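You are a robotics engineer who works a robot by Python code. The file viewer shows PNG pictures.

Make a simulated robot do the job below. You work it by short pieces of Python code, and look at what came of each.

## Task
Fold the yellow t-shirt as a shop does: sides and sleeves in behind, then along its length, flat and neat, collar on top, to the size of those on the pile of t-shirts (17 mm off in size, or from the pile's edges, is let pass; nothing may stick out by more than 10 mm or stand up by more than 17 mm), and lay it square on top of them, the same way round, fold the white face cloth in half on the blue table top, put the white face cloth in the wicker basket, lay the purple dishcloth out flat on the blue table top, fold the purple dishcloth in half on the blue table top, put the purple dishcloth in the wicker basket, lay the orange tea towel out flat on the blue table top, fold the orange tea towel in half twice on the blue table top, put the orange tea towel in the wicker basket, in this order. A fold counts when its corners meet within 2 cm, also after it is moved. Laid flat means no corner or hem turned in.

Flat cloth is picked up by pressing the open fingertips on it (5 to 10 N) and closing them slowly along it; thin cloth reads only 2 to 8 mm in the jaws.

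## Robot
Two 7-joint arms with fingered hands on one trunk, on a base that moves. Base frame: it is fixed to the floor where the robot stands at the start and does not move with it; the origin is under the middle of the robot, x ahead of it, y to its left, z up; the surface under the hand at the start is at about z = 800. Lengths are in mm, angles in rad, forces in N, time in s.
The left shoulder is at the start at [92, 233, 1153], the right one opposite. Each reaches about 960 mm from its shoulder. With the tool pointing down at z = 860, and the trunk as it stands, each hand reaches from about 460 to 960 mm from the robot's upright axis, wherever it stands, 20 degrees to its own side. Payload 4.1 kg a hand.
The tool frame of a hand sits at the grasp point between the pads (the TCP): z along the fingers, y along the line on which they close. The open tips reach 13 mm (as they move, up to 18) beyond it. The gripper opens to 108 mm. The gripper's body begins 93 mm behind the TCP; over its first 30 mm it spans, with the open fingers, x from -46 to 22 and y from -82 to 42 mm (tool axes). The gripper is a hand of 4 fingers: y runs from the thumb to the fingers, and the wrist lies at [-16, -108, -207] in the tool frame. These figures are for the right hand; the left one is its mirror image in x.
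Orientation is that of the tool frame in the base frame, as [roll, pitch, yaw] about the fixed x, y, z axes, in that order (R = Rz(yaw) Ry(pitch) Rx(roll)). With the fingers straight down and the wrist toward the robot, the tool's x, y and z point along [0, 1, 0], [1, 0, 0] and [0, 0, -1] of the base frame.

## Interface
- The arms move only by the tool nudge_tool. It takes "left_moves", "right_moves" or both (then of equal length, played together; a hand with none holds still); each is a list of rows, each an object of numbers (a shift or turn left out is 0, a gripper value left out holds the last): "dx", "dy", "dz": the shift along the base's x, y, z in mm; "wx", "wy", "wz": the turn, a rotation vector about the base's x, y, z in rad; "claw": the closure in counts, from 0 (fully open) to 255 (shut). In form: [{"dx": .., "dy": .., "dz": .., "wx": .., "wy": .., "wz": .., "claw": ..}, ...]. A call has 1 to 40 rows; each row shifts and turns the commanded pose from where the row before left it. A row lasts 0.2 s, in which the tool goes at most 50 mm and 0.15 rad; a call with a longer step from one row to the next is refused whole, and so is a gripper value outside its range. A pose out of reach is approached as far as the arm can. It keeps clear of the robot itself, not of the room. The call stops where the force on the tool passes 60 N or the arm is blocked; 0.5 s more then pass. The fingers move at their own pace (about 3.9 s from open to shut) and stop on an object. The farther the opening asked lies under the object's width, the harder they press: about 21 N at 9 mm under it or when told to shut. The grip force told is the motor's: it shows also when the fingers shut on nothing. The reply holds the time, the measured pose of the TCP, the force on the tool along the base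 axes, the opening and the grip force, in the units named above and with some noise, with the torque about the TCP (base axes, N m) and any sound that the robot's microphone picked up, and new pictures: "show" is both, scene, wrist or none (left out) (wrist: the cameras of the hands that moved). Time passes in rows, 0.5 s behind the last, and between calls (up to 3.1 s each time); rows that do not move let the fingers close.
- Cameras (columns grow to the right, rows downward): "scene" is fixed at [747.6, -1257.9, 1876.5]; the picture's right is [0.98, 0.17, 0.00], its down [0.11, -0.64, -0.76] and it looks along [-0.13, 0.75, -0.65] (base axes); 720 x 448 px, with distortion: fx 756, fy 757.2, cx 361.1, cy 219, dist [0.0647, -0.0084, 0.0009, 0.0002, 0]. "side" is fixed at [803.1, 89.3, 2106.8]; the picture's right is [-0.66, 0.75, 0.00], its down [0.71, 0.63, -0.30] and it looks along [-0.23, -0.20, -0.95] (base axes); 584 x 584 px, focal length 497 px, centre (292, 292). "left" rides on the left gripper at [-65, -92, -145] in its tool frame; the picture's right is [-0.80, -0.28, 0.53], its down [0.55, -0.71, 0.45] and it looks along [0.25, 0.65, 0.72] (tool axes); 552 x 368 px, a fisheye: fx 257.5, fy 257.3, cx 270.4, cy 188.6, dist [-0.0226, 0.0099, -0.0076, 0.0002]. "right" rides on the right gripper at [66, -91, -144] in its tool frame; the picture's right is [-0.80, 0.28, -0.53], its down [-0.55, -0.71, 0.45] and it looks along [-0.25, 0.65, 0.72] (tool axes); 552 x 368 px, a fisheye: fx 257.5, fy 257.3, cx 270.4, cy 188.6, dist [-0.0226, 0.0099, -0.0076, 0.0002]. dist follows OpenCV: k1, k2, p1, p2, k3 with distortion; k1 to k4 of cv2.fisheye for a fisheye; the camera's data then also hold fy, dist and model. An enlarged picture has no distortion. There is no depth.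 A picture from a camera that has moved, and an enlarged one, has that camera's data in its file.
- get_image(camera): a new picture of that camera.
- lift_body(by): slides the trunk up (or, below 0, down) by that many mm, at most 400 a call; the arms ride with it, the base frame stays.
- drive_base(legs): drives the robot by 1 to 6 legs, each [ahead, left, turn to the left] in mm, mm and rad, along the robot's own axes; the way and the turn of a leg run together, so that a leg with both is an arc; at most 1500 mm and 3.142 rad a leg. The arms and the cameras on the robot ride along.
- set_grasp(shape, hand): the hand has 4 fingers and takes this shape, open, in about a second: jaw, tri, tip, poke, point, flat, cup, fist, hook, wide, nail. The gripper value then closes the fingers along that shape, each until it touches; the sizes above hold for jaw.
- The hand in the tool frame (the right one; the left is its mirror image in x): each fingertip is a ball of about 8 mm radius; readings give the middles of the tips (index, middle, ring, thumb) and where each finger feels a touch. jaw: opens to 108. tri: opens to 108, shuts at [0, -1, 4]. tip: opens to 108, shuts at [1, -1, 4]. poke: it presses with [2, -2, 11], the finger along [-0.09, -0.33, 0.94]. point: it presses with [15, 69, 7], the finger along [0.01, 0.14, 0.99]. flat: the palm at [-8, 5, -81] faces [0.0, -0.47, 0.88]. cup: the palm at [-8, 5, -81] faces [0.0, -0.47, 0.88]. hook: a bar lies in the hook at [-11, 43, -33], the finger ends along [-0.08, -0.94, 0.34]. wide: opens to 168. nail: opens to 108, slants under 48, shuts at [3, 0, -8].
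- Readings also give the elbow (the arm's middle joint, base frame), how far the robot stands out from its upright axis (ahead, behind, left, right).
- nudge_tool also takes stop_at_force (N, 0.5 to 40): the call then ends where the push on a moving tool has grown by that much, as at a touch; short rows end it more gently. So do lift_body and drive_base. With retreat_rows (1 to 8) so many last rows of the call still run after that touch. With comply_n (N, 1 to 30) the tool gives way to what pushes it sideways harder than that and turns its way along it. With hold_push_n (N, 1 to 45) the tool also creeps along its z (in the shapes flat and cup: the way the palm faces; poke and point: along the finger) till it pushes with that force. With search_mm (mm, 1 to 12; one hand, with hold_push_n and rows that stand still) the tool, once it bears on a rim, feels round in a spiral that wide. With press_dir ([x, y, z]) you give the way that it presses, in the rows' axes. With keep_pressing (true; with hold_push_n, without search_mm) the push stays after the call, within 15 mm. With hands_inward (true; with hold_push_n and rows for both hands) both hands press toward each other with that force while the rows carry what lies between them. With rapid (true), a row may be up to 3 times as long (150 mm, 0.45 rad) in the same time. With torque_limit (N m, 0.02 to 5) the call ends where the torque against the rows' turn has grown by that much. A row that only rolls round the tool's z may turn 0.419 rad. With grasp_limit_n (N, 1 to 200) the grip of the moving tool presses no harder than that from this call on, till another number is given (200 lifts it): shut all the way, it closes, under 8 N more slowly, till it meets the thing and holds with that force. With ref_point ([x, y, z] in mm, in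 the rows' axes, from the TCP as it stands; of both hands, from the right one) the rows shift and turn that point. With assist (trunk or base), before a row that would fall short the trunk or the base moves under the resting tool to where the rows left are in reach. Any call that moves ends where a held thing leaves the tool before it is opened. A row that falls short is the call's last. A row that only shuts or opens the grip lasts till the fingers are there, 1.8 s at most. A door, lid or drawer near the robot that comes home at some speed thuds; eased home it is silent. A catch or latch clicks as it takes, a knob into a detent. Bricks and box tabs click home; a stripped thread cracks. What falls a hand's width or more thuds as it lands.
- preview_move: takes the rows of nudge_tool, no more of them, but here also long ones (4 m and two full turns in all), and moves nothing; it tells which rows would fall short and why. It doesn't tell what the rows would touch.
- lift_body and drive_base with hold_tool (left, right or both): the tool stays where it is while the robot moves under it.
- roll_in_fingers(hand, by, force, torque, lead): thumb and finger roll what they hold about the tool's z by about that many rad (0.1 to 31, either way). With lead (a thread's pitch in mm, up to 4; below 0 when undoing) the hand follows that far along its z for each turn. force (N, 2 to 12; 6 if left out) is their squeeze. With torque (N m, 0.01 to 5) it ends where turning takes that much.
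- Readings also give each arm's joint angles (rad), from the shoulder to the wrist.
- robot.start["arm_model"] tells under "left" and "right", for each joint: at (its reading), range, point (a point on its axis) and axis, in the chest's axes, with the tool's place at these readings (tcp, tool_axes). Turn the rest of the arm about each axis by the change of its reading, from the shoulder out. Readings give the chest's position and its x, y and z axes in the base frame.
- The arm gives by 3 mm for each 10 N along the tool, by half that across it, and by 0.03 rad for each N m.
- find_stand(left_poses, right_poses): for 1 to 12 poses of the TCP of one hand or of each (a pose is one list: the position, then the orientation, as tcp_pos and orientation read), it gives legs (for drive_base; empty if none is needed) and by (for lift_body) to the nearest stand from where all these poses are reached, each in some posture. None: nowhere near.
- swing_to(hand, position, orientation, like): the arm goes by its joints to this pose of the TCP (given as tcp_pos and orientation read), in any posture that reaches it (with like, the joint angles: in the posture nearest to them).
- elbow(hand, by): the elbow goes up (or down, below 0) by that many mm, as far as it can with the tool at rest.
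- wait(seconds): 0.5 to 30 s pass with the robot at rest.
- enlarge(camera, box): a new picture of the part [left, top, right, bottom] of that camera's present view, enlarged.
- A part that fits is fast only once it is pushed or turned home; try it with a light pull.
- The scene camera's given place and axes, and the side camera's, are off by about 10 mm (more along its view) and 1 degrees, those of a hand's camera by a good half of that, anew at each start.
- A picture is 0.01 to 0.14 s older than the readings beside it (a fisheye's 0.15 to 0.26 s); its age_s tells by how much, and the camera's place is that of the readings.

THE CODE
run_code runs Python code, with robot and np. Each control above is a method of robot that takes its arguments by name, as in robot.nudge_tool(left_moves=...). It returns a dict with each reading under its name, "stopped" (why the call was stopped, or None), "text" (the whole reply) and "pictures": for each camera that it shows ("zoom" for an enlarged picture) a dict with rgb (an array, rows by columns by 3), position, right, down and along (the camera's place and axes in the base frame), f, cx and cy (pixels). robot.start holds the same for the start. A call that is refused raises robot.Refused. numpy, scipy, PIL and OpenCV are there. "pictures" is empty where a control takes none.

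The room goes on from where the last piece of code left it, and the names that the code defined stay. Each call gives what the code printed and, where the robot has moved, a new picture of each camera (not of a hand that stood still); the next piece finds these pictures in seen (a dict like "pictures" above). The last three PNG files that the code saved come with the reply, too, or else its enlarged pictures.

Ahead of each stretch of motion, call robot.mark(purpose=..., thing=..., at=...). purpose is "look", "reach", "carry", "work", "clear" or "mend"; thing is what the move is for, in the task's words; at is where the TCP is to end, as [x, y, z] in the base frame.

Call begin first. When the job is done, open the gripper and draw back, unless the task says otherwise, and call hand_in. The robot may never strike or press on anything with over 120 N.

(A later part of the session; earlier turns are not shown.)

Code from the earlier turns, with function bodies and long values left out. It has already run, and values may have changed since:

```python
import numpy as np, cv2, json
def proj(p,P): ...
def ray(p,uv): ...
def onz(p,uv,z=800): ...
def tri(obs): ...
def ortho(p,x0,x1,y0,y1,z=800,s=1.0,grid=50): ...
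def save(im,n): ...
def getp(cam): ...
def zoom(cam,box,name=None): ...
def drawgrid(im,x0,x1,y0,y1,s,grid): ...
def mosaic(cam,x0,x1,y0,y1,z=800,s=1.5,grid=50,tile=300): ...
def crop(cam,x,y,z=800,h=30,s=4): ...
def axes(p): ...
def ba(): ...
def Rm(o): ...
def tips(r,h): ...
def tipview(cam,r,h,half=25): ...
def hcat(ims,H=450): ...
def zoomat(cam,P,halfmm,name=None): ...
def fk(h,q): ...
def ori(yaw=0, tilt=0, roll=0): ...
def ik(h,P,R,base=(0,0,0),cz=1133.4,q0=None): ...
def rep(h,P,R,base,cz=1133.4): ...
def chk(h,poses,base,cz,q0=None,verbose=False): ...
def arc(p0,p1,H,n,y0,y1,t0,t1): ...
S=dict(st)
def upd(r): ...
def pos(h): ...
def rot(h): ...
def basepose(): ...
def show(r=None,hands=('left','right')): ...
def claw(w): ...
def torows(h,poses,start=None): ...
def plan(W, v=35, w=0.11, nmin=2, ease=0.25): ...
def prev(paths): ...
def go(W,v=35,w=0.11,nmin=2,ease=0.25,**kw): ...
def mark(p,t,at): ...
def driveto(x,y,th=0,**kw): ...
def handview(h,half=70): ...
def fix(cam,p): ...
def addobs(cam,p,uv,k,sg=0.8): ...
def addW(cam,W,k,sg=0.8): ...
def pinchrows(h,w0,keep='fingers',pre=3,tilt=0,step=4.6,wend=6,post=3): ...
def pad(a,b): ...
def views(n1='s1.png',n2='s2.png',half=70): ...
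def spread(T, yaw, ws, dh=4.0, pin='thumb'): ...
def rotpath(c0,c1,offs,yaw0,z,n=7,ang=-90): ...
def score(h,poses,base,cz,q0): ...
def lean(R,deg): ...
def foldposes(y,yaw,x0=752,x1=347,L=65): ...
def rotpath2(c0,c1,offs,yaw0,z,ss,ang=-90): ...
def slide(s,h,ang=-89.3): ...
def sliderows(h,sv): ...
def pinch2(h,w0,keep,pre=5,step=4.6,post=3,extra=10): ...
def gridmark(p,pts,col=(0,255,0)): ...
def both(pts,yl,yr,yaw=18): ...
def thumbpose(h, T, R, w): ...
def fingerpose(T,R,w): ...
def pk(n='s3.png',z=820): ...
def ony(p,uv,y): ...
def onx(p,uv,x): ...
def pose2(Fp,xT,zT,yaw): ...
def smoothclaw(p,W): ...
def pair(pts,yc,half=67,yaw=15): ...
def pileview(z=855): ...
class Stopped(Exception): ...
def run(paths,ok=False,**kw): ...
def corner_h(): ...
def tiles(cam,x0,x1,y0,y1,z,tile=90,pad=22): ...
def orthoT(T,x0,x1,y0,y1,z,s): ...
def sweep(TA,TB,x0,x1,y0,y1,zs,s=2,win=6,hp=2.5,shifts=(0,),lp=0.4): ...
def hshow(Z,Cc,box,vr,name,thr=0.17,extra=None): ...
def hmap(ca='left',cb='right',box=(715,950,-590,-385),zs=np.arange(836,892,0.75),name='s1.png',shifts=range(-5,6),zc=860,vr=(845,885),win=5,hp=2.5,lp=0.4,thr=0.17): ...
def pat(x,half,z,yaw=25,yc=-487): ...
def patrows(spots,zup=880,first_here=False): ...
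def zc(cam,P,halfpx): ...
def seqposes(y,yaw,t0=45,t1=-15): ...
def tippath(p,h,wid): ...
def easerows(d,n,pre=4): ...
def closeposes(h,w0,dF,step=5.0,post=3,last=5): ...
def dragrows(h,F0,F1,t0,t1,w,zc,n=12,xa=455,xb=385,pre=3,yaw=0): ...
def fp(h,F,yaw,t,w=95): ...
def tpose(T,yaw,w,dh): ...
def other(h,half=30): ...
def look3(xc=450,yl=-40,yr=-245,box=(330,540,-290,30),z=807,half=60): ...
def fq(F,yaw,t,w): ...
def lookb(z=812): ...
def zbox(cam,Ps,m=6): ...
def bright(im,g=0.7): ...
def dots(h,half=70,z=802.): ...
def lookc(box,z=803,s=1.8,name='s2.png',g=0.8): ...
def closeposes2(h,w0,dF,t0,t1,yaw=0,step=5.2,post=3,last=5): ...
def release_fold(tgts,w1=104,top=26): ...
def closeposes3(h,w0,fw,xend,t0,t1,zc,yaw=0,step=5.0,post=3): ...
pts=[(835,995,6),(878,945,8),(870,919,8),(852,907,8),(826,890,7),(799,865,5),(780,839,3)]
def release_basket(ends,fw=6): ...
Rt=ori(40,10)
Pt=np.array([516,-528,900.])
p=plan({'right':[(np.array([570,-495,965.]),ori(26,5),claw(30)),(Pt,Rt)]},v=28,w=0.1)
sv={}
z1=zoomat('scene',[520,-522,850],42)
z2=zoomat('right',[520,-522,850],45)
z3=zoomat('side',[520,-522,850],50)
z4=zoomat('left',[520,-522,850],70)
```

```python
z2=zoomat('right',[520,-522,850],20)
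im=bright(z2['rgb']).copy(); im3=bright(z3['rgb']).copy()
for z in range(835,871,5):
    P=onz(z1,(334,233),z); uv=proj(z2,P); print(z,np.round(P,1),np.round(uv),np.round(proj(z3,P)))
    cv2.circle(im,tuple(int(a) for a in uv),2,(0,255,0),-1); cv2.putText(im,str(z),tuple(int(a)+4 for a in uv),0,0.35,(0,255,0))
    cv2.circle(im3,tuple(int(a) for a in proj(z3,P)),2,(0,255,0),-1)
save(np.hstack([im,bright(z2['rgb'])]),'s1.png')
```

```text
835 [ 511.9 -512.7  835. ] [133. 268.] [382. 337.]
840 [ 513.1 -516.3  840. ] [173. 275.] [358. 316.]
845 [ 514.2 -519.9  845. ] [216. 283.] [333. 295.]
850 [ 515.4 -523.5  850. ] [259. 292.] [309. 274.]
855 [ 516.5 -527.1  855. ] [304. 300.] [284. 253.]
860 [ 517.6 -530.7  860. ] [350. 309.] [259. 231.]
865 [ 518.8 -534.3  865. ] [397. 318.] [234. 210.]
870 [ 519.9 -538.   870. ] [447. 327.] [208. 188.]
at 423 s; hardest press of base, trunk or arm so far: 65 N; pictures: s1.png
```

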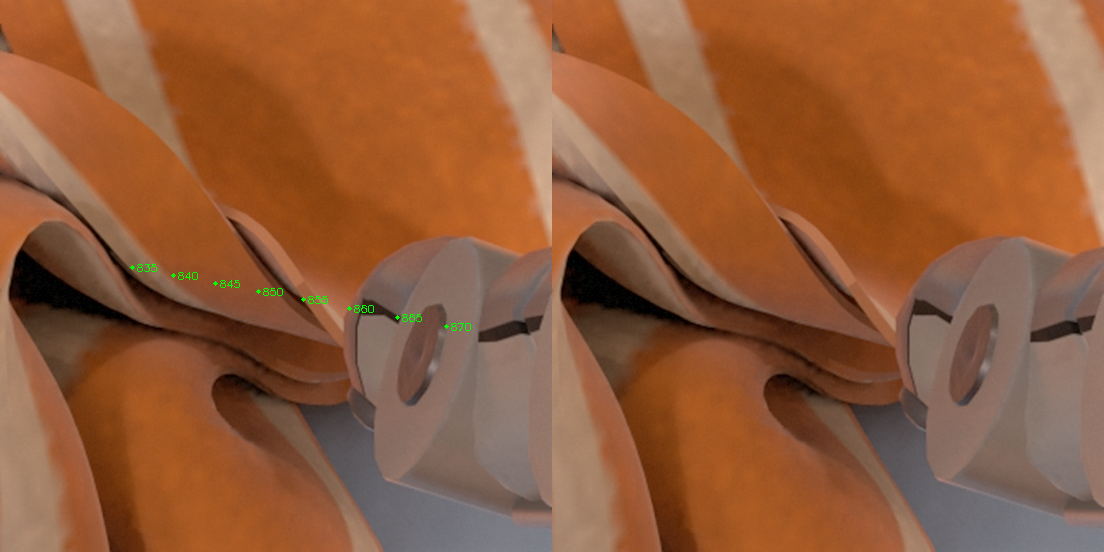

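```python
zr=zoomat('right',[535,-510,845],40); zs_=zoomat('side',[535,-500,845],55); zc=zoomat('scene',[535,-510,845],50)
save(np.hstack([bright(zr['rgb']),cv2.resize(bright(zs_['rgb']),(552,552))]),'s1.png'); save(bright(zc['rgb']),'s2.png')
print(zr['position'])
box=(480,600,-570,-450)
ims=[]
for z in (835,842,849):
    ims.append(np.vstack([drawgrid(ortho(p,*box,z,3.,0),*box,3.,20) for p in (zr,zs_,zc)]))
save(bright(np.hstack(ims)),'s3.png')
```

```text
[ 387.93190436 -555.89469248 1031.37316301]
at 423 s; hardest press of base, trunk or arm so far: 65 N; pictures: s1.png, s2.png, s3.png
```

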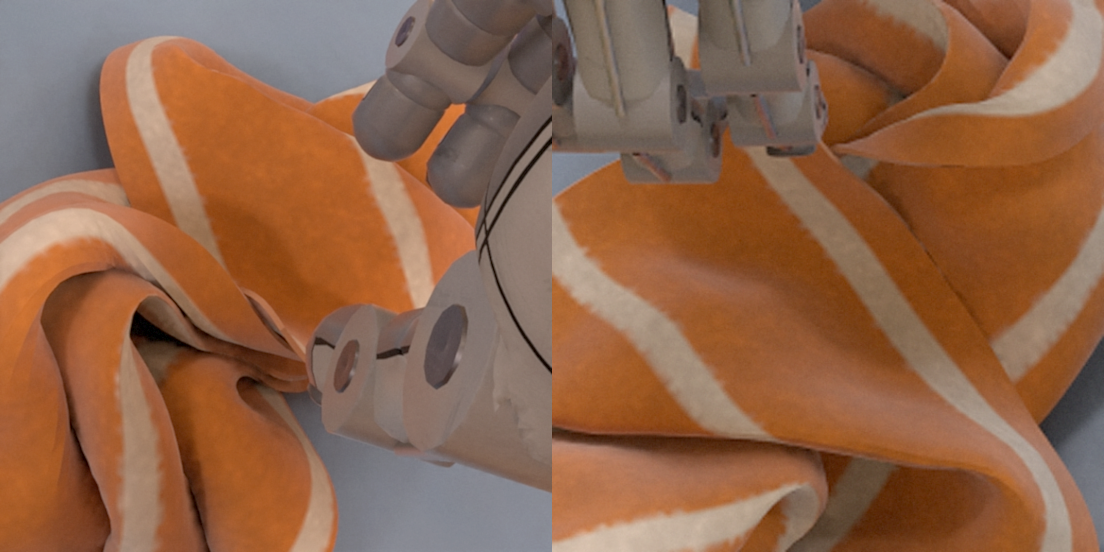

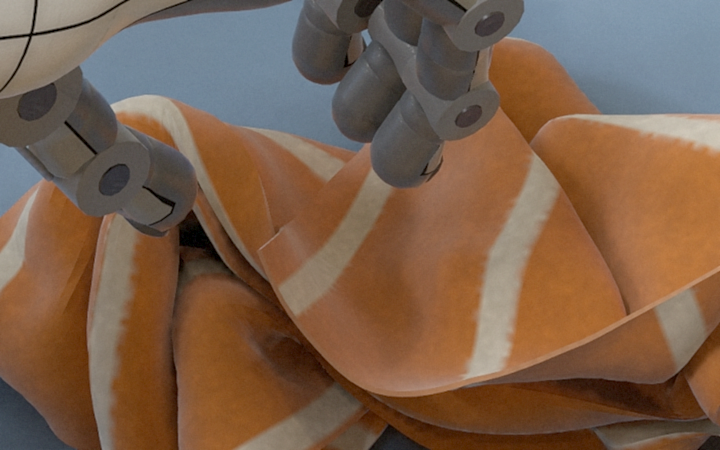

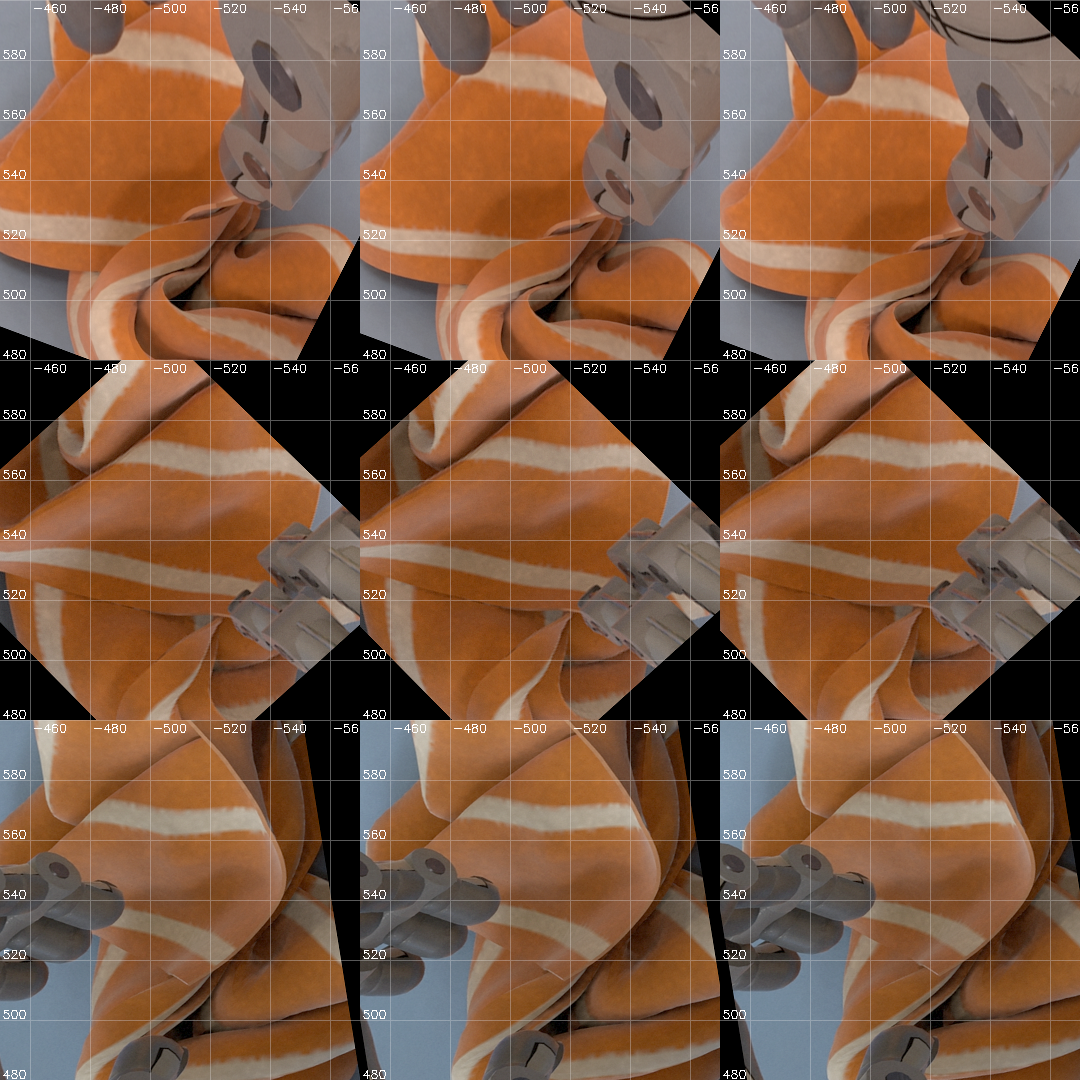

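```python
R=ori(36,1); T0=np.array([506.,-537.5,843.]); P,_,c=thumbpose('right',T0,R,30); print(P)
mark('reach','orange tea towel',P)
p=plan({'right':[(P+[0,0,22],ori(37,3)),(P,R)]},v=14,ease=0.3); run(p); show(hands=('right',)); print(tips(S,'right'))
save(bright(np.hstack([handview('right',35),cv2.resize(zoomat('side',pos('right'),50)['rgb'],(552,552))])),'s1.png'); save(bright(zoomat('scene',pos('right'),40)['rgb']),'s2.png')
```

```text
[ 524.56219899 -524.01377302  846.40094843]
t 424.1 stopped None base [-32.2, -170.6, 0.005] cz 1181.6
  right [524.3, -523.8, 845.6] yaw/tilt/roll [36.1  0.9  0.1] F [2.2, -1.0, -0.1] w 29.9 gf 0.0 q [ 1.12  1.53 -1.71  2.13  0.8  -0.34  0.7 ]
     tips [[8.1, 22.5, 4.8], [-9.8, 23.0, 4.9], [-26.9, 23.2, 0.2], [-0.6, -23.1, 3.1]] {}
[[ 537.757535   -503.94682151  841.16761288]
 [ 548.71120639 -518.11265015  841.03962125]
 [ 558.89627447 -531.86077771  845.70795893]
 [ 506.028163   -537.86205915  842.13900806]]
at 424 s; hardest press of base, trunk or arm so far: 65 N; pictures: scene, right, side, s1.png, s2.png
```

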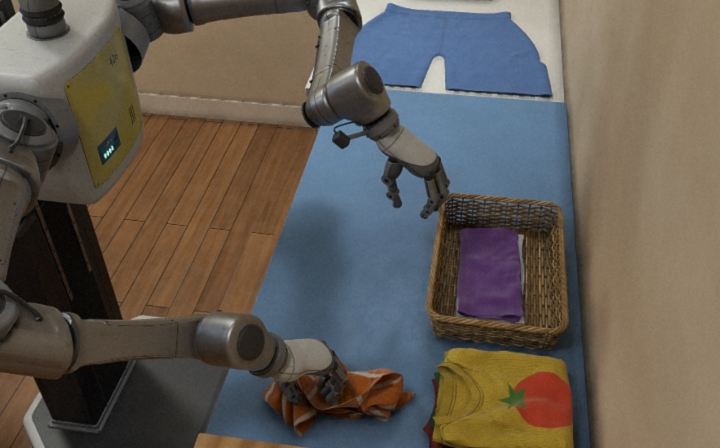

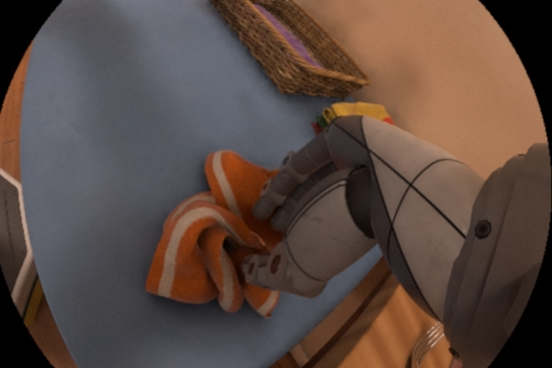

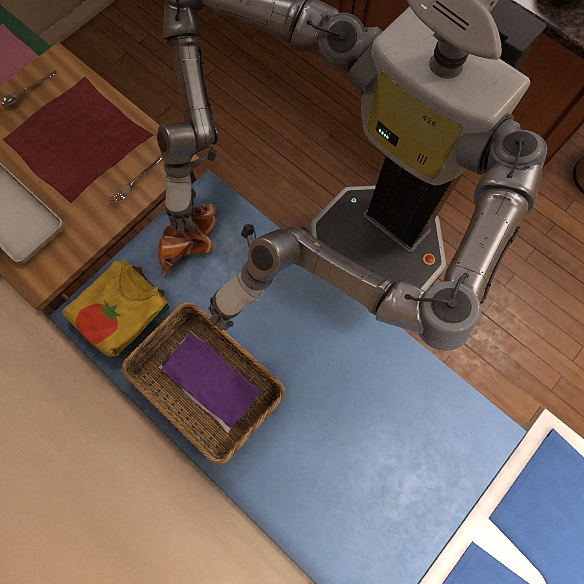

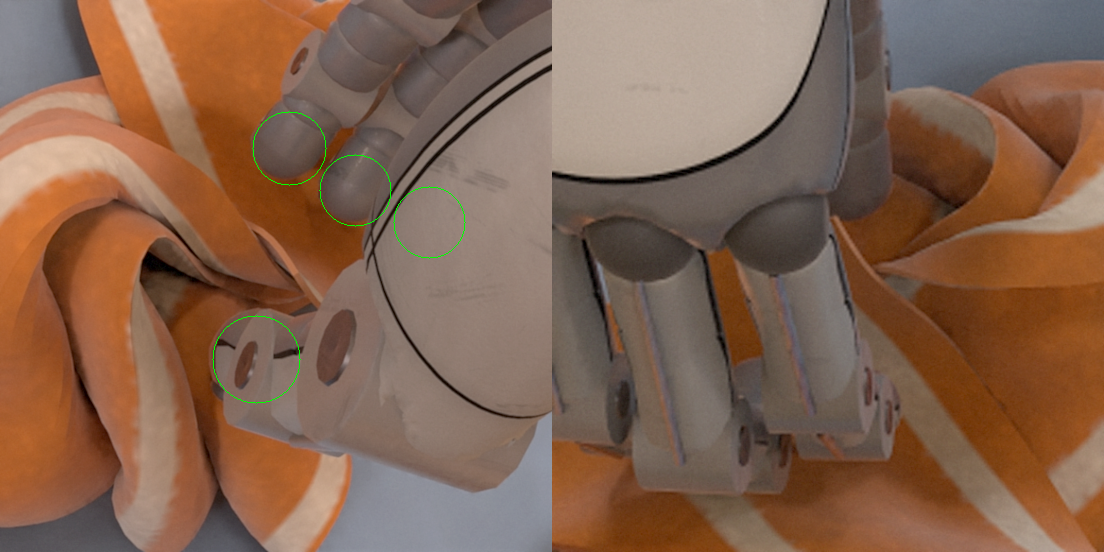

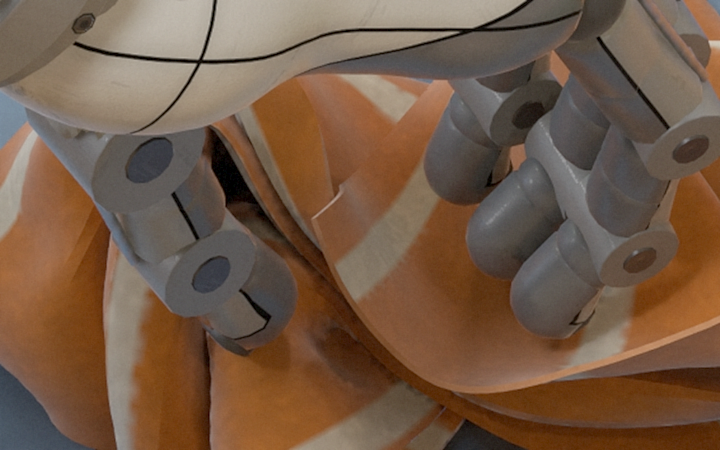

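```python
T0=tips(S,'right')[3].copy(); T0[2]=842.
ws=[28,24,20,16,12,8,4,0]; out=[]
for i,w in enumerate(ws):
    f=(i+1)/len(ws); T=T0+np.array([np.cos(np.radians(36)),np.sin(np.radians(36)),0])*10*f+[0,0,-1.5*f]
    P,R,c=thumbpose('right',T,ori(36,-2),max(w,2)); out.append((P,R,claw(w)))
out+=[out[-1]]*3
mark('reach','orange tea towel',out[-1][0])
run({'right':out},grasp_limit_n=15); show(hands=('right',)); print(tips(S,'right')); print(S['text'][:900])
save(bright(np.hstack([handview('right',35),cv2.resize(zoomat('side',pos('right'),50)['rgb'],(552,552))])),'s1.png'); save(bright(zoomat('scene',pos('right'),40)['rgb']),'s2.png')
```

```text
t 427.1 stopped None base [-32.1, -170.6, 0.005] cz 1181.6
  right [521.6, -526.5, 843.5] yaw/tilt/roll [36.2 -2.  -0.1] F [2.1, -0.1, -0.1] w 8.2 gf 14.7 q [ 1.18  1.52 -1.75  2.13  0.88 -0.39  0.65]
     tips [[9.6, 9.7, 4.6], [-9.1, 9.1, 2.0], [-27.5, 6.5, 0.7], [1.7, -3.6, 0.0]] {}
[[ 523.62519815 -513.12887209  838.54808008]
 [ 534.26115504 -528.51162044  841.20467078]
 [ 543.07252792 -544.8620454   842.63061319]
 [ 517.69280348 -527.25441903  843.62110847]]
clock: 427.1
left_tcp_pos: [649.9, -215.3, 999.9]
left_orientation: [-3.138, -0.005, 1.365]
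left_contact_force: [0.1, 0.6, 0.0]
left_mean force: [0.02, 0.55, 0.05]
left_wrist_torque: [-0.01, -0.03, 0.05]
left_grip_width: 37.4
left_gripper_force: 0.2
left_shape: jaw
left_fingertips: [[-9.5, 25.5, 3.7], [10.0, 26.9, 3.1], [27.6, 27.5, 0.0], [2.0, -27.9, 3.6]]
left_joint angles: [1.574, 0.63, -1.468, 1.817, 0.967, -1.241, 1.457]
left_elbow: [432.0, 147.0, 1235.0]
right_tcp_pos: [521.6, -526.5, 843.5]
right_orientation: [-3.107, 0.002, 2.203]
right_contact_force: [2.1, -0.1, -0.1]
right_mean force: [2.11, -0.02, -0.18]
right_wrist_torque: [-0.05, 0.11, 0.11]
right_grip_width: 8.2
right_gripper_force: 14.7
right_shape: jaw
right_fingertips: [[9.6, 9.7, 4.6], [-9.1, 9.1, 2.0], [-27.5, 6.5, 0.7], [1.7, -3.6, 0.0]]
right_joint angles: [1.175, 1.524, -1.751, 2.133, 0.885, -0.386, 0.648]
right_elb
at 427 s; hardest press of base, trunk or arm so far: 65 N; pictures: scene, right, side, s1.png, s2.png
```

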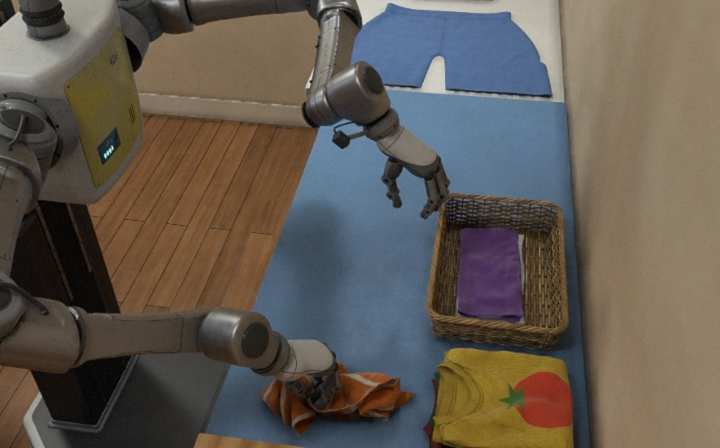

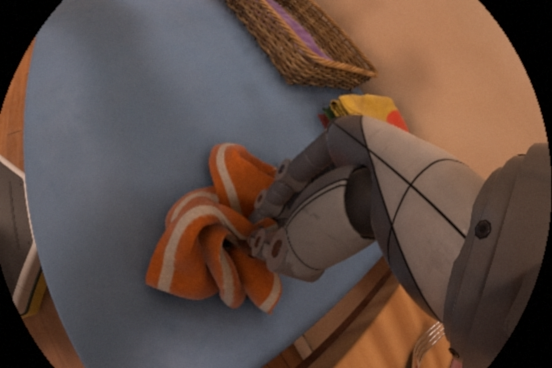

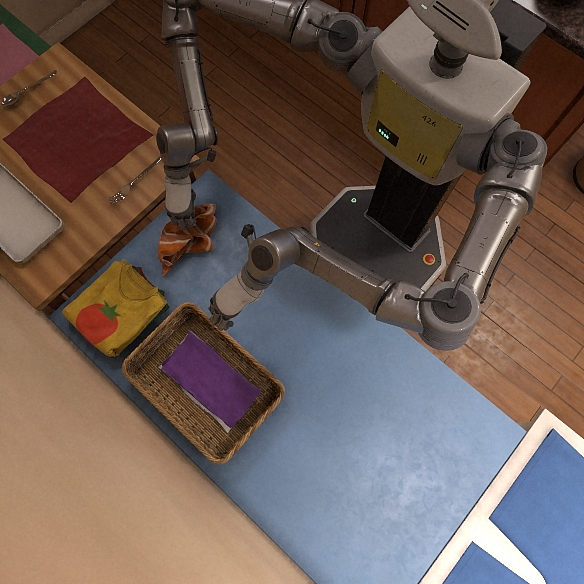

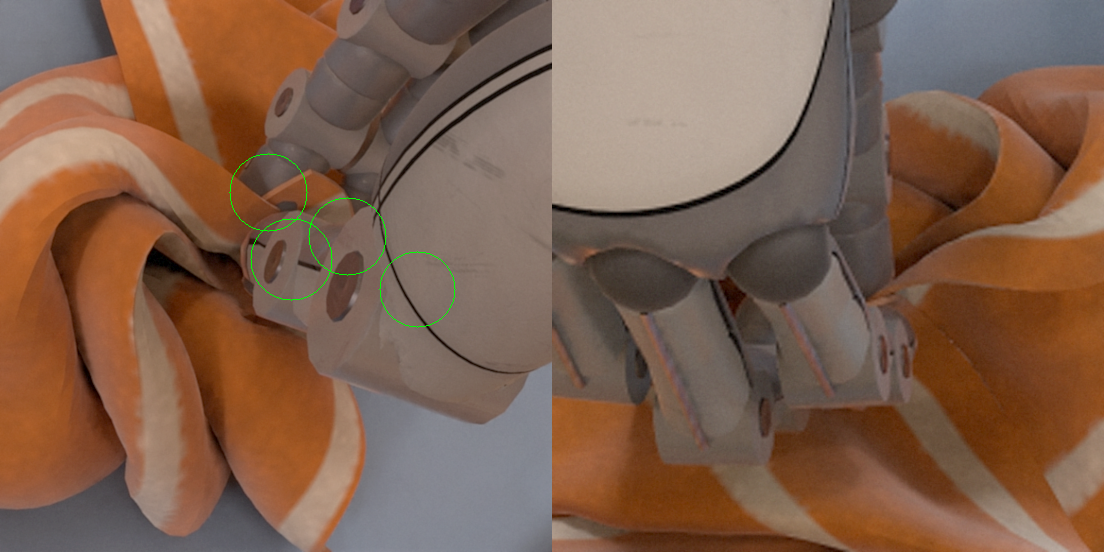

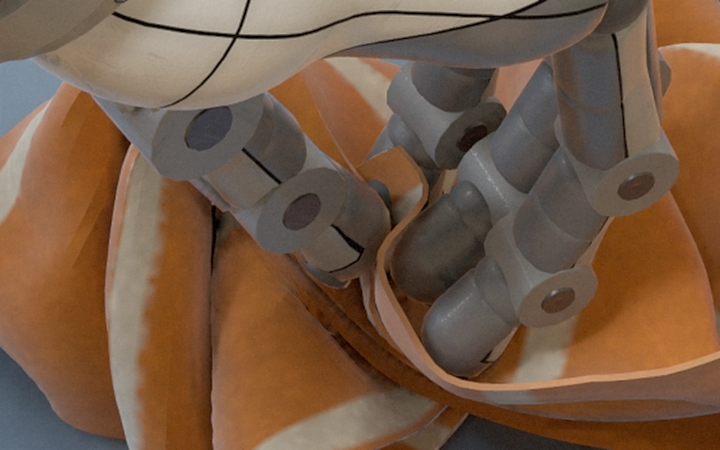

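```python
mark('carry','orange tea towel',[520,-470,960])
go({'right':[([521,-522,880],ori(33,3)),([520,-470,960],ori(22,8))]},v=22); show(hands=('right',))
save(bright(np.hstack([zoomat('right',pos('right')-[0,0,30],70)['rgb'],cv2.resize(zoomat('side',pos('right')-[0,0,60],150)['rgb'],(552,552))])),'s1.png'); save(bright(zoomat('scene',pos('right')-[0,0,70],110)['rgb']),'s2.png')
```

```text
t 429.4 stopped None base [-32.2, -170.6, 0.005] cz 1181.6
  right [520.3, -470.2, 960.0] yaw/tilt/roll [21.8  7.7 -0.1] F [-0.5, -1.6, -1.4] w 7.8 gf 14.5 q [ 1.09  1.62 -1.46  2.39  0.58 -0.66  1.19]
     tips [[7.4, 10.0, 4.1], [-8.6, 7.9, 2.0], [-27.5, 6.5, 0.7], [1.7, -3.6, 0.0]] {}
at 430 s; hardest press of base, trunk or arm so far: 65 N; pictures: scene, right, side, s1.png, s2.png
```

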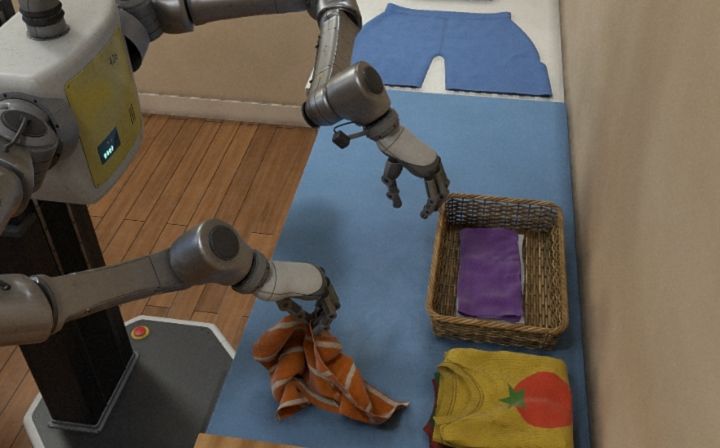

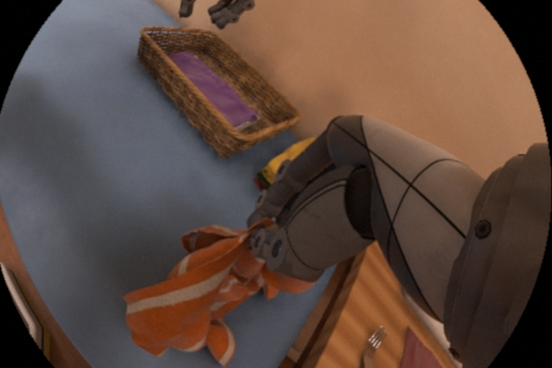

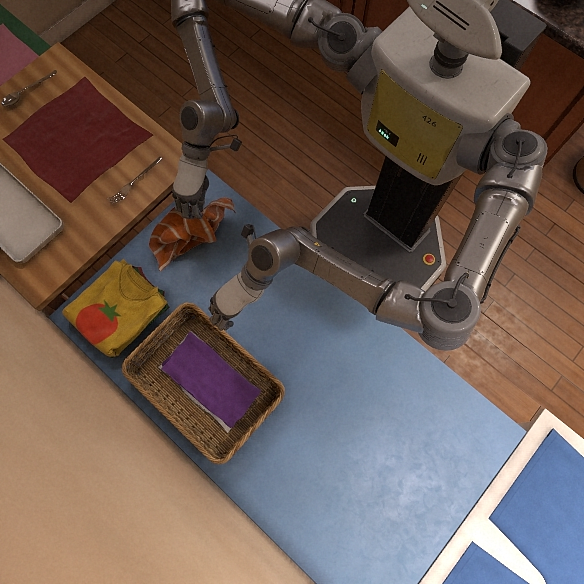

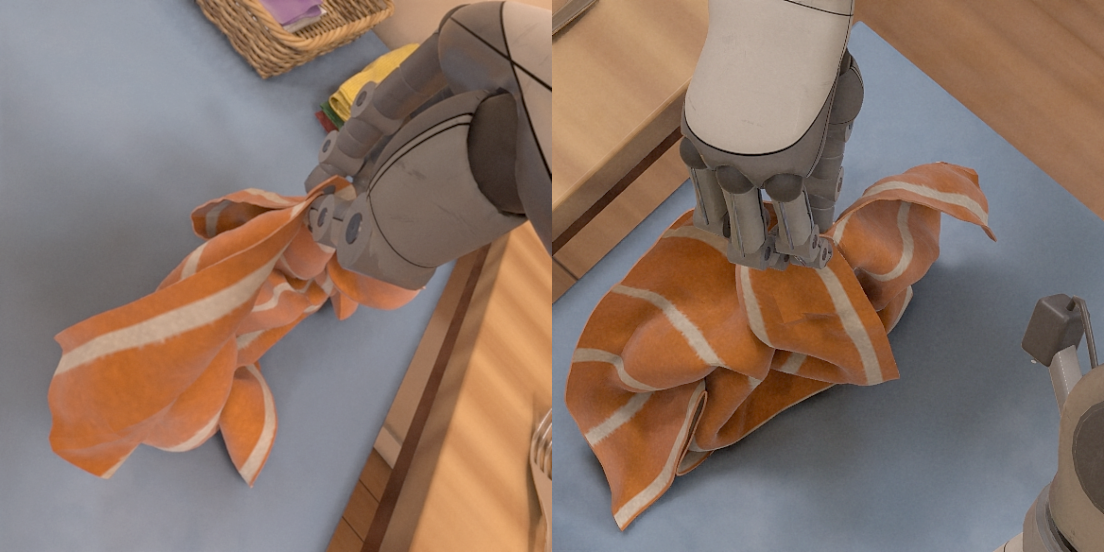

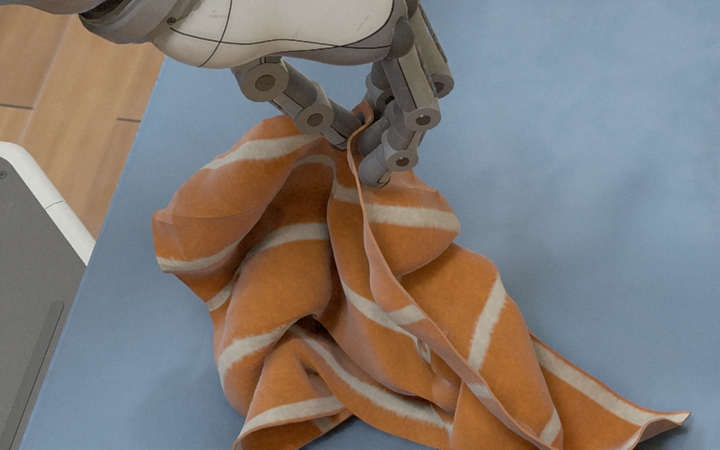

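```python
save(bright(np.hstack([zoomat('right',pos('right')-[0,0,8],28)['rgb'],cv2.resize(zoomat('side',pos('right')-[0,0,20],60)['rgb'],(552,552))])),'s1.png'); save(bright(zoomat('scene',pos('right')-[0,0,20],40)['rgb']),'s2.png')
save(bright(np.hstack([zoom('left',[430,100,552,222])['rgb'],zoomat('right',pos('right')-[0,0,70],130)['rgb']])),'s3.png')
```

```text
at 431 s; hardest press of base, trunk or arm so far: 65 N; pictures: s1.png, s2.png, s3.png
```

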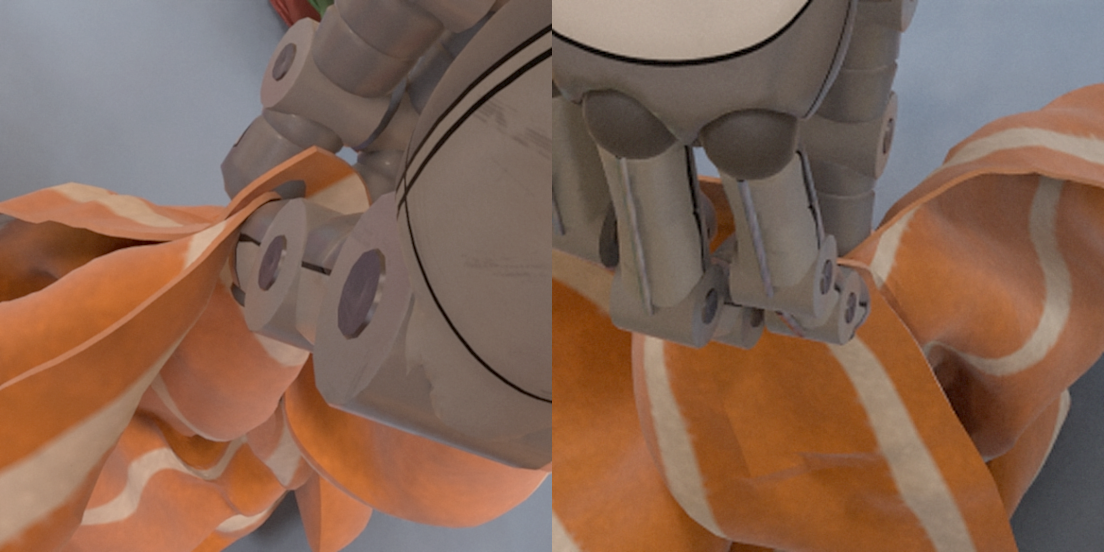

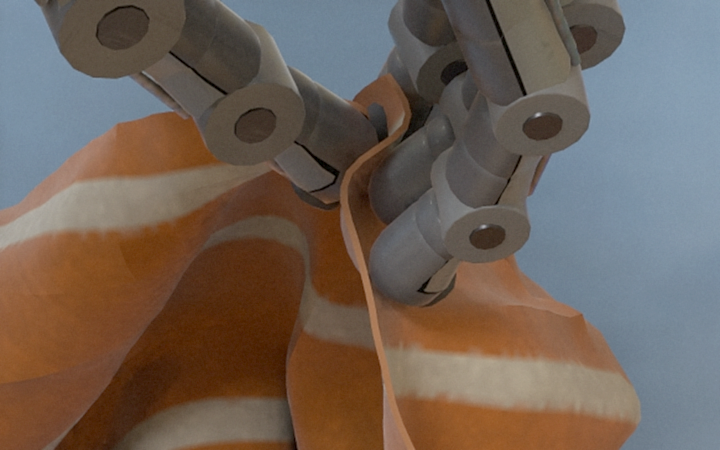

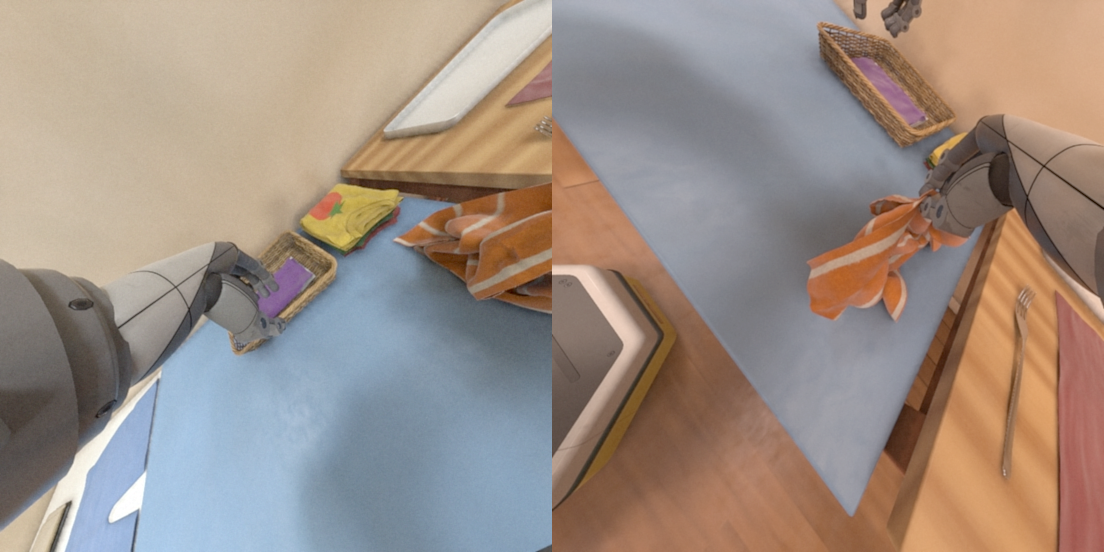

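```python
A0=np.array([445,-450,905.])
za={c:zoomat(c,A0,75) for c in ('right','side','scene')}
save(bright(np.hstack([za['right']['rgb'],za['side']['rgb'][:552]])),'s1.png'); save(bright(za['scene']['rgb']),'s2.png')
for c in za: print(c,proj(za[c],A0))
```

```text
right [388.316701  154.6237566]
side [287.43155109 287.88802301]
scene [358.81481469 225.98341368]
at 431 s; hardest press of base, trunk or arm so far: 65 N; pictures: s1.png, s2.png
```

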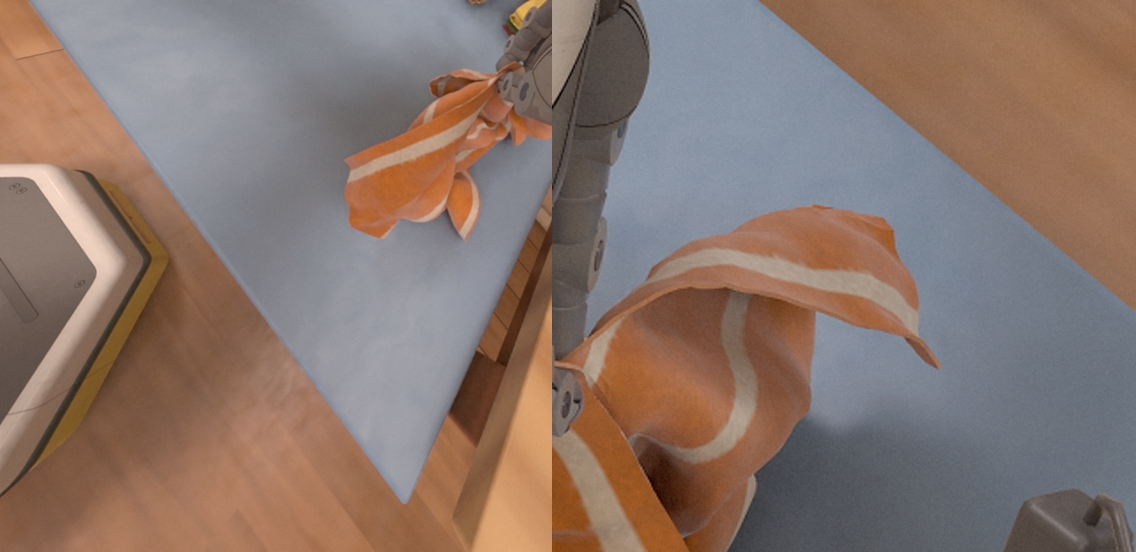

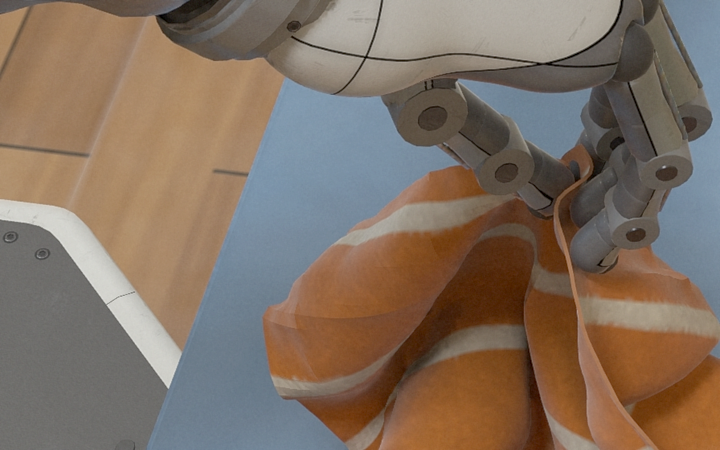

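```python
b=getp('right'); c=proj(b,onz(za['right'],(380,185),900)); print(c)
zr=zoom('right',[c[0]-55,c[1]-55,c[0]+55,c[1]+55]); im=bright(zr['rgb']).copy(); ims=bright(za['scene']['rgb']).copy()
pts={'A':(387,367),'s1':(366,333),'b':(338,222),'c':(262,206),'e':(232,284),'s1e':(220,263)}
cols=[(0,255,0),(255,0,255),(0,255,255),(255,255,0),(0,0,255),(255,255,255)]
for (k,uv),col in zip(pts.items(),cols):
    for z in range(860,961,10):
        P=onz(za['side'],uv,z)
        for p_,i_ in ((zr,im),(za['scene'],ims)):
            q=proj(p_,P); cv2.circle(i_,tuple(int(a) for a in q),2,col,-1)
            if z%20==0: cv2.putText(i_,str(z),tuple(int(a)+3 for a in q),0,0.33,col)
    print(k,np.round(onz(za['side'],uv,880)),np.round(onz(za['side'],uv,920)))
save(np.hstack([im,bright(zr['rgb'])]),'s1.png'); save(ims,'s2.png')
```

```text
[149.74560869 320.87684609]
Traceback (most recent call last):
  File "code156", line 2, in <module>
    zr=zoom('right',[c[0]-55,c[1]-55,c[0]+55,c[1]+55]); im=bright(zr['rgb']).copy(); ims=bright(za['scene']['rgb']).copy()
  File "code4", line 18, in zoom
    r=robot.enlarge(camera=cam,box=[int(round(b)) for b in box]); p=fix(cam,r['pictures']['zoom'])
Refused: 376 is not a number from 0 to 368
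at 431 s; hardest press of base, trunk or arm so far: 65 N; pictures: none, as the robot has not moved
```

```python
zr=zoom('right',[100,250,215,365]); im=bright(zr['rgb']).copy(); ims=bright(za['scene']['rgb']).copy()
pts={'A':(387,367),'s1':(366,333),'b':(338,222),'c':(262,206),'e':(232,284),'s1e':(220,263)}
cols=[(0,255,0),(255,0,255),(0,255,255),(255,255,0),(0,0,255),(255,255,255)]
for (k,uv),col in zip(pts.items(),cols):
    for z in range(860,961,10):
        P=onz(za['side'],uv,z)
        for p_,i_ in ((zr,im),(za['scene'],ims)):
            q=proj(p_,P); cv2.circle(i_,tuple(int(a) for a in q),2,col,-1)
            if z%20==0: cv2.putText(i_,str(z),tuple(int(a)+3 for a in q),0,0.33,col)
    print(k,np.round(onz(za['side'],uv,880)),np.round(onz(za['side'],uv,920)))
save(np.hstack([im,bright(zr['rgb'])]),'s1.png'); save(ims,'s2.png')
```

```text
A [ 437. -427.  880.] [ 449. -410.  920.]
s1 [ 433. -437.  880.] [ 445. -420.  920.]
b [ 415. -465.  880.] [ 428. -447.  920.]
c [ 425. -482.  880.] [ 437. -464.  920.]
e [ 446. -472.  880.] [ 458. -454.  920.]
s1e [ 444. -479.  880.] [ 456. -460.  920.]
at 431 s; hardest press of base, trunk or arm so far: 65 N; pictures: s1.png, s2.png
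```

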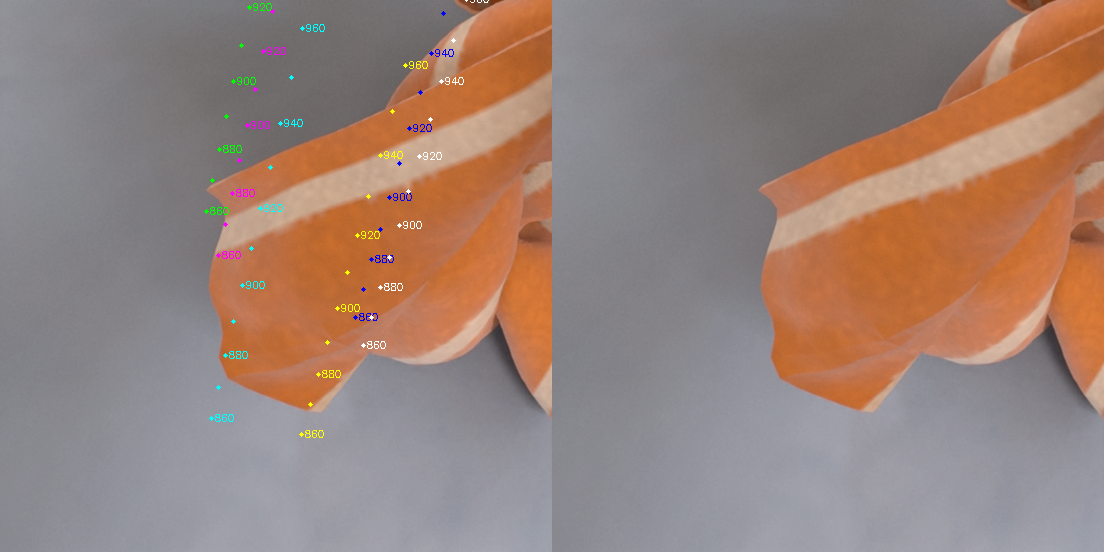

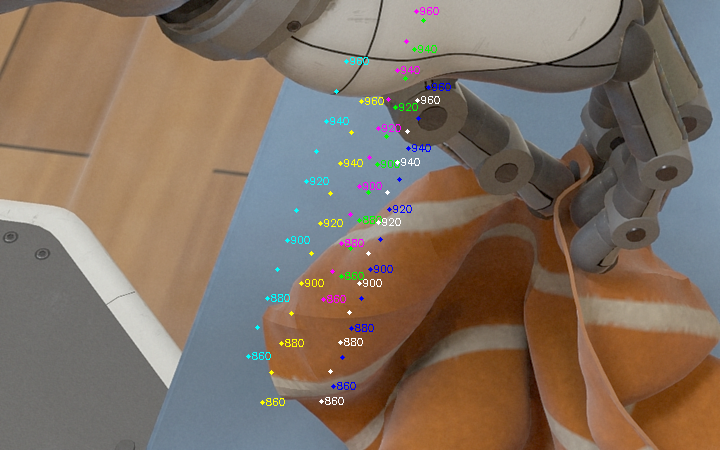

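```python
def curve3(pa,uvs,pb,poly,zs=np.arange(800,1200,0.5)):
    poly=np.array(poly,float); dense=np.vstack([np.linspace(poly[i],poly[i+1],60) for i in range(len(poly)-1)]); out=[]
    for uv in uvs:
        Ps=np.array([onz(pa,uv,z) for z in zs]); q=proj(pb,Ps); d=np.linalg.norm(q[:,None]-dense[None],axis=2).min(1); i=d.argmin(); out.append(np.r_[Ps[i],d[i]])
    return np.round(np.array(out),1)
print(curve3(za['side'],[(387,367),(370,358),(350,337),(325,327),(300,317),(275,307),(250,297),(200,286),(150,287),(100,298)],zr,[(207,188),(300,145),(385,110),(470,72),(552,30),(640,-10)],np.arange(850,980,0.5)))
print(curve3(za['side'],[(366,325),(362,290),(345,250),(338,222)],zr,[(225,210),(222,235),(210,285),(222,335),(225,375)],np.arange(850,900,0.5)))
b=basepose(); cz=S['chest position'][2]
for Q in ([430,-445,885],[430,-250,885]):
  for yaw,tilt,roll in ((-30,0,-30),(-30,0,-45),(-30,0,-60),(-30,-15,-45),(-30,15,-45),(-15,0,-45),(-15,0,-60)):
    print((yaw,tilt,roll),rep('left',np.array(Q,float),ori(yaw,tilt,roll),b,cz))
```

```text
[[ 4.332e+02 -4.315e+02  8.685e+02  5.000e-01]
 [ 4.364e+02 -4.336e+02  8.755e+02  5.000e-01]
 [ 4.391e+02 -4.363e+02  8.875e+02  8.000e-01]
 [ 4.440e+02 -4.391e+02  8.965e+02  2.000e-01]
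 [ 4.487e+02 -4.419e+02  9.050e+02  2.000e-01]
 [ 4.532e+02 -4.449e+02  9.130e+02  4.000e-01]
 [ 4.578e+02 -4.476e+02  9.215e+02  7.000e-01]
 [ 4.676e+02 -4.529e+02  9.345e+02  5.000e-01]
 [ 4.788e+02 -4.571e+02  9.445e+02  7.000e-01]
 [ 4.906e+02 -4.612e+02  9.505e+02  6.000e-01]]
[[ 4.232e+02 -4.509e+02  8.520e+02  4.000e-01]
 [ 4.212e+02 -4.522e+02  8.670e+02  1.000e-01]
 [ 4.175e+02 -4.610e+02  8.725e+02  2.000e-01]
 [ 4.145e+02 -4.657e+02  8.775e+02  2.000e-01]]
(-30, 0, -30) l [ 430 -445  885] e=0 m=0.60(j2) q=[ 1.1  0.2 -1.4  1.9  0.5 -1.   1.6] el=[ 398   50 1019]
(-30, 0, -45) l [ 430 -445  885] e=0 m=0.61(j2) q=[ 0.9  0.2 -1.2  1.8  0.5 -0.9  1.5] el=[356  74 952]
(-30, 0, -60) l [ 430 -445  885] e=0 m=0.62(j2) q=[ 0.8  0.2 -1.2  1.8  0.6 -0.6  1.4] el=[320  89 914]
(-30, -15, -45) l [ 430 -445  885] e=0 m=0.62(j2) q=[ 1.1  0.2 -1.3  1.8  0.9 -0.9  1.6] el=[ 391   62 1005]
(-30, 15, -45) l [ 430 -445  885] e=0 m=0.60(j2) q=[ 0.7  0.2 -1.2  1.8  0.2 -0.7  1.4] el=[313  82 907]
(-15, 0, -45) l [ 430 -445  885] e=0 m=0.60(j2) q=[ 0.9  0.2 -1.4  1.9  0.2 -1.   1.9] el=[356  68 952]
(-15, 0, -60) l [ 430 -445  885] e=0 m=0.53(j2) q=[ 0.6  0.1 -1.2  1.9  0.2 -0.8  1.7] el=[270  69 871]
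(-30, 0, -30) l [ 430 -250  885] e=0 m=0.25(j4) q=[ 0.8  0.6 -1.2  2.3  0.6 -1.1  1.4] el=[335 235 990]
(-30, 0, -45) l [ 430 -250  885] e=0 m=0.29(j4) q=[ 0.7  0.7 -1.1  2.2  0.7 -0.8  1.3] el=[295 254 956]
(-30, 0, -60) l [ 430 -250  885] e=0 m=0.36(j4) q=[ 0.6  0.7 -1.   2.2  0.9 -0.6  1.2] el=[268 267 941]
(-30, -15, -45) l [ 430 -250  885] e=0 m=0.35(j4) q=[ 0.8  0.6 -1.1  2.2  1.  -1.   1.3] el=[332 239 988]
(-30, 15, -45) l [ 430 -250  885] e=0 m=0.32(j4) q=[ 0.6  0.7 -1.2  2.2  0.3 -0.5  1.4] el=[277 276 956]
(-15, 0, -45) l [ 430 -250  885] e=0 m=0.23(j4) q=[ 0.6  0.6 -1.1  2.3  0.3 -1.   1.6] el=[270 242 924]
(-15, 0, -60) l [ 430 -250  885] e=0 m=0.29(j4) q=[ 0.4  0.6 -1.   2.2  0.4 -0.7  1.6] el=[217 249 891]
at 431 s; hardest press of base, trunk or arm so far: 65 N; pictures: none, as the robot has not moved
```

```python
A=np.array([433.2,-431.5,868.5]); e1=np.array([.35,-.245,.9]); e4=np.array([-.5,-.86,-.06])
QA=A+20*e4+20*e1; RA=ori(-24,-12,-55); print(QA,RA[:,2],RA[:,1])
PA=QA-RA@[0,0,4]; pre=PA-np.array([-.42,-.86,-.28])*52
print(pre,rep('left',pre,RA,basepose(),S['chest position'][2]))
p=plan({'left':[([560,-290,975],ori(-18,-5,-25),claw(28)),(pre+[22,42,25],ori(-23,-11,-50)),(pre,RA)]},v=32); prev(p)
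mark('reach','orange tea towel',pre); run(p); show()
save(bright(np.hstack([handview('left',60),zoomat('side',[450,-440,890],70)['rgb'][:552]])),'s1.png'); save(bright(zoom('right',[90,215,240,365])['rgb']),'s2.png')
```

```text
[ 430.2 -453.6  885.3] [-0.44212241 -0.69982796 -0.56104242] [ 0.8935823  -0.39784847 -0.20791169]
[ 453.80848966 -406.08068814  902.10416966] l [ 454 -406  902] e=0 m=0.62(j4) q=[ 0.9  0.3 -1.1  1.9  0.7 -0.9  1.6] el=[356 112 957]
rows 14 every row is in reach
left fingertips at the last pose, as now bent (base frame): [[475.0, -424.0, 902.0], [477.0, -414.0, 887.0], [481.0, -401.0, 875.0], [428.0, -396.0, 905.0]]
t 433.9 stopped None base [-32.2, -170.6, 0.005] cz 1180.9
  left [453.9, -405.9, 902.3] yaw/tilt/roll [-24.  -11.9 -54.9] F [-2.5, 1.4, 1.0] w 29.9 gf 0.2 q [ 1.    0.39 -1.29  1.92  0.67 -0.74  1.82]
     tips [[-8.5, 21.7, 4.3], [10.4, 22.6, 4.5], [26.9, 23.0, -0.6], [-0.4, -22.1, 3.5]] {}
  right [520.1, -470.2, 959.9] yaw/tilt/roll [21.8  7.7 -0.1] F [-0.1, -1.7, -0.8] w 7.8 gf 14.9 q [ 1.1   1.61 -1.46  2.39  0.59 -0.66  1.19]
     tips [[7.4, 10.0, 4.1], [-8.6, 7.9, 2.0], [-27.5, 6.5, 0.7], [1.7, -3.6, 0.0]] {}
at 434 s; hardest press of base, trunk or arm so far: 65 N; pictures: scene, left, side, s1.png, s2.png
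```

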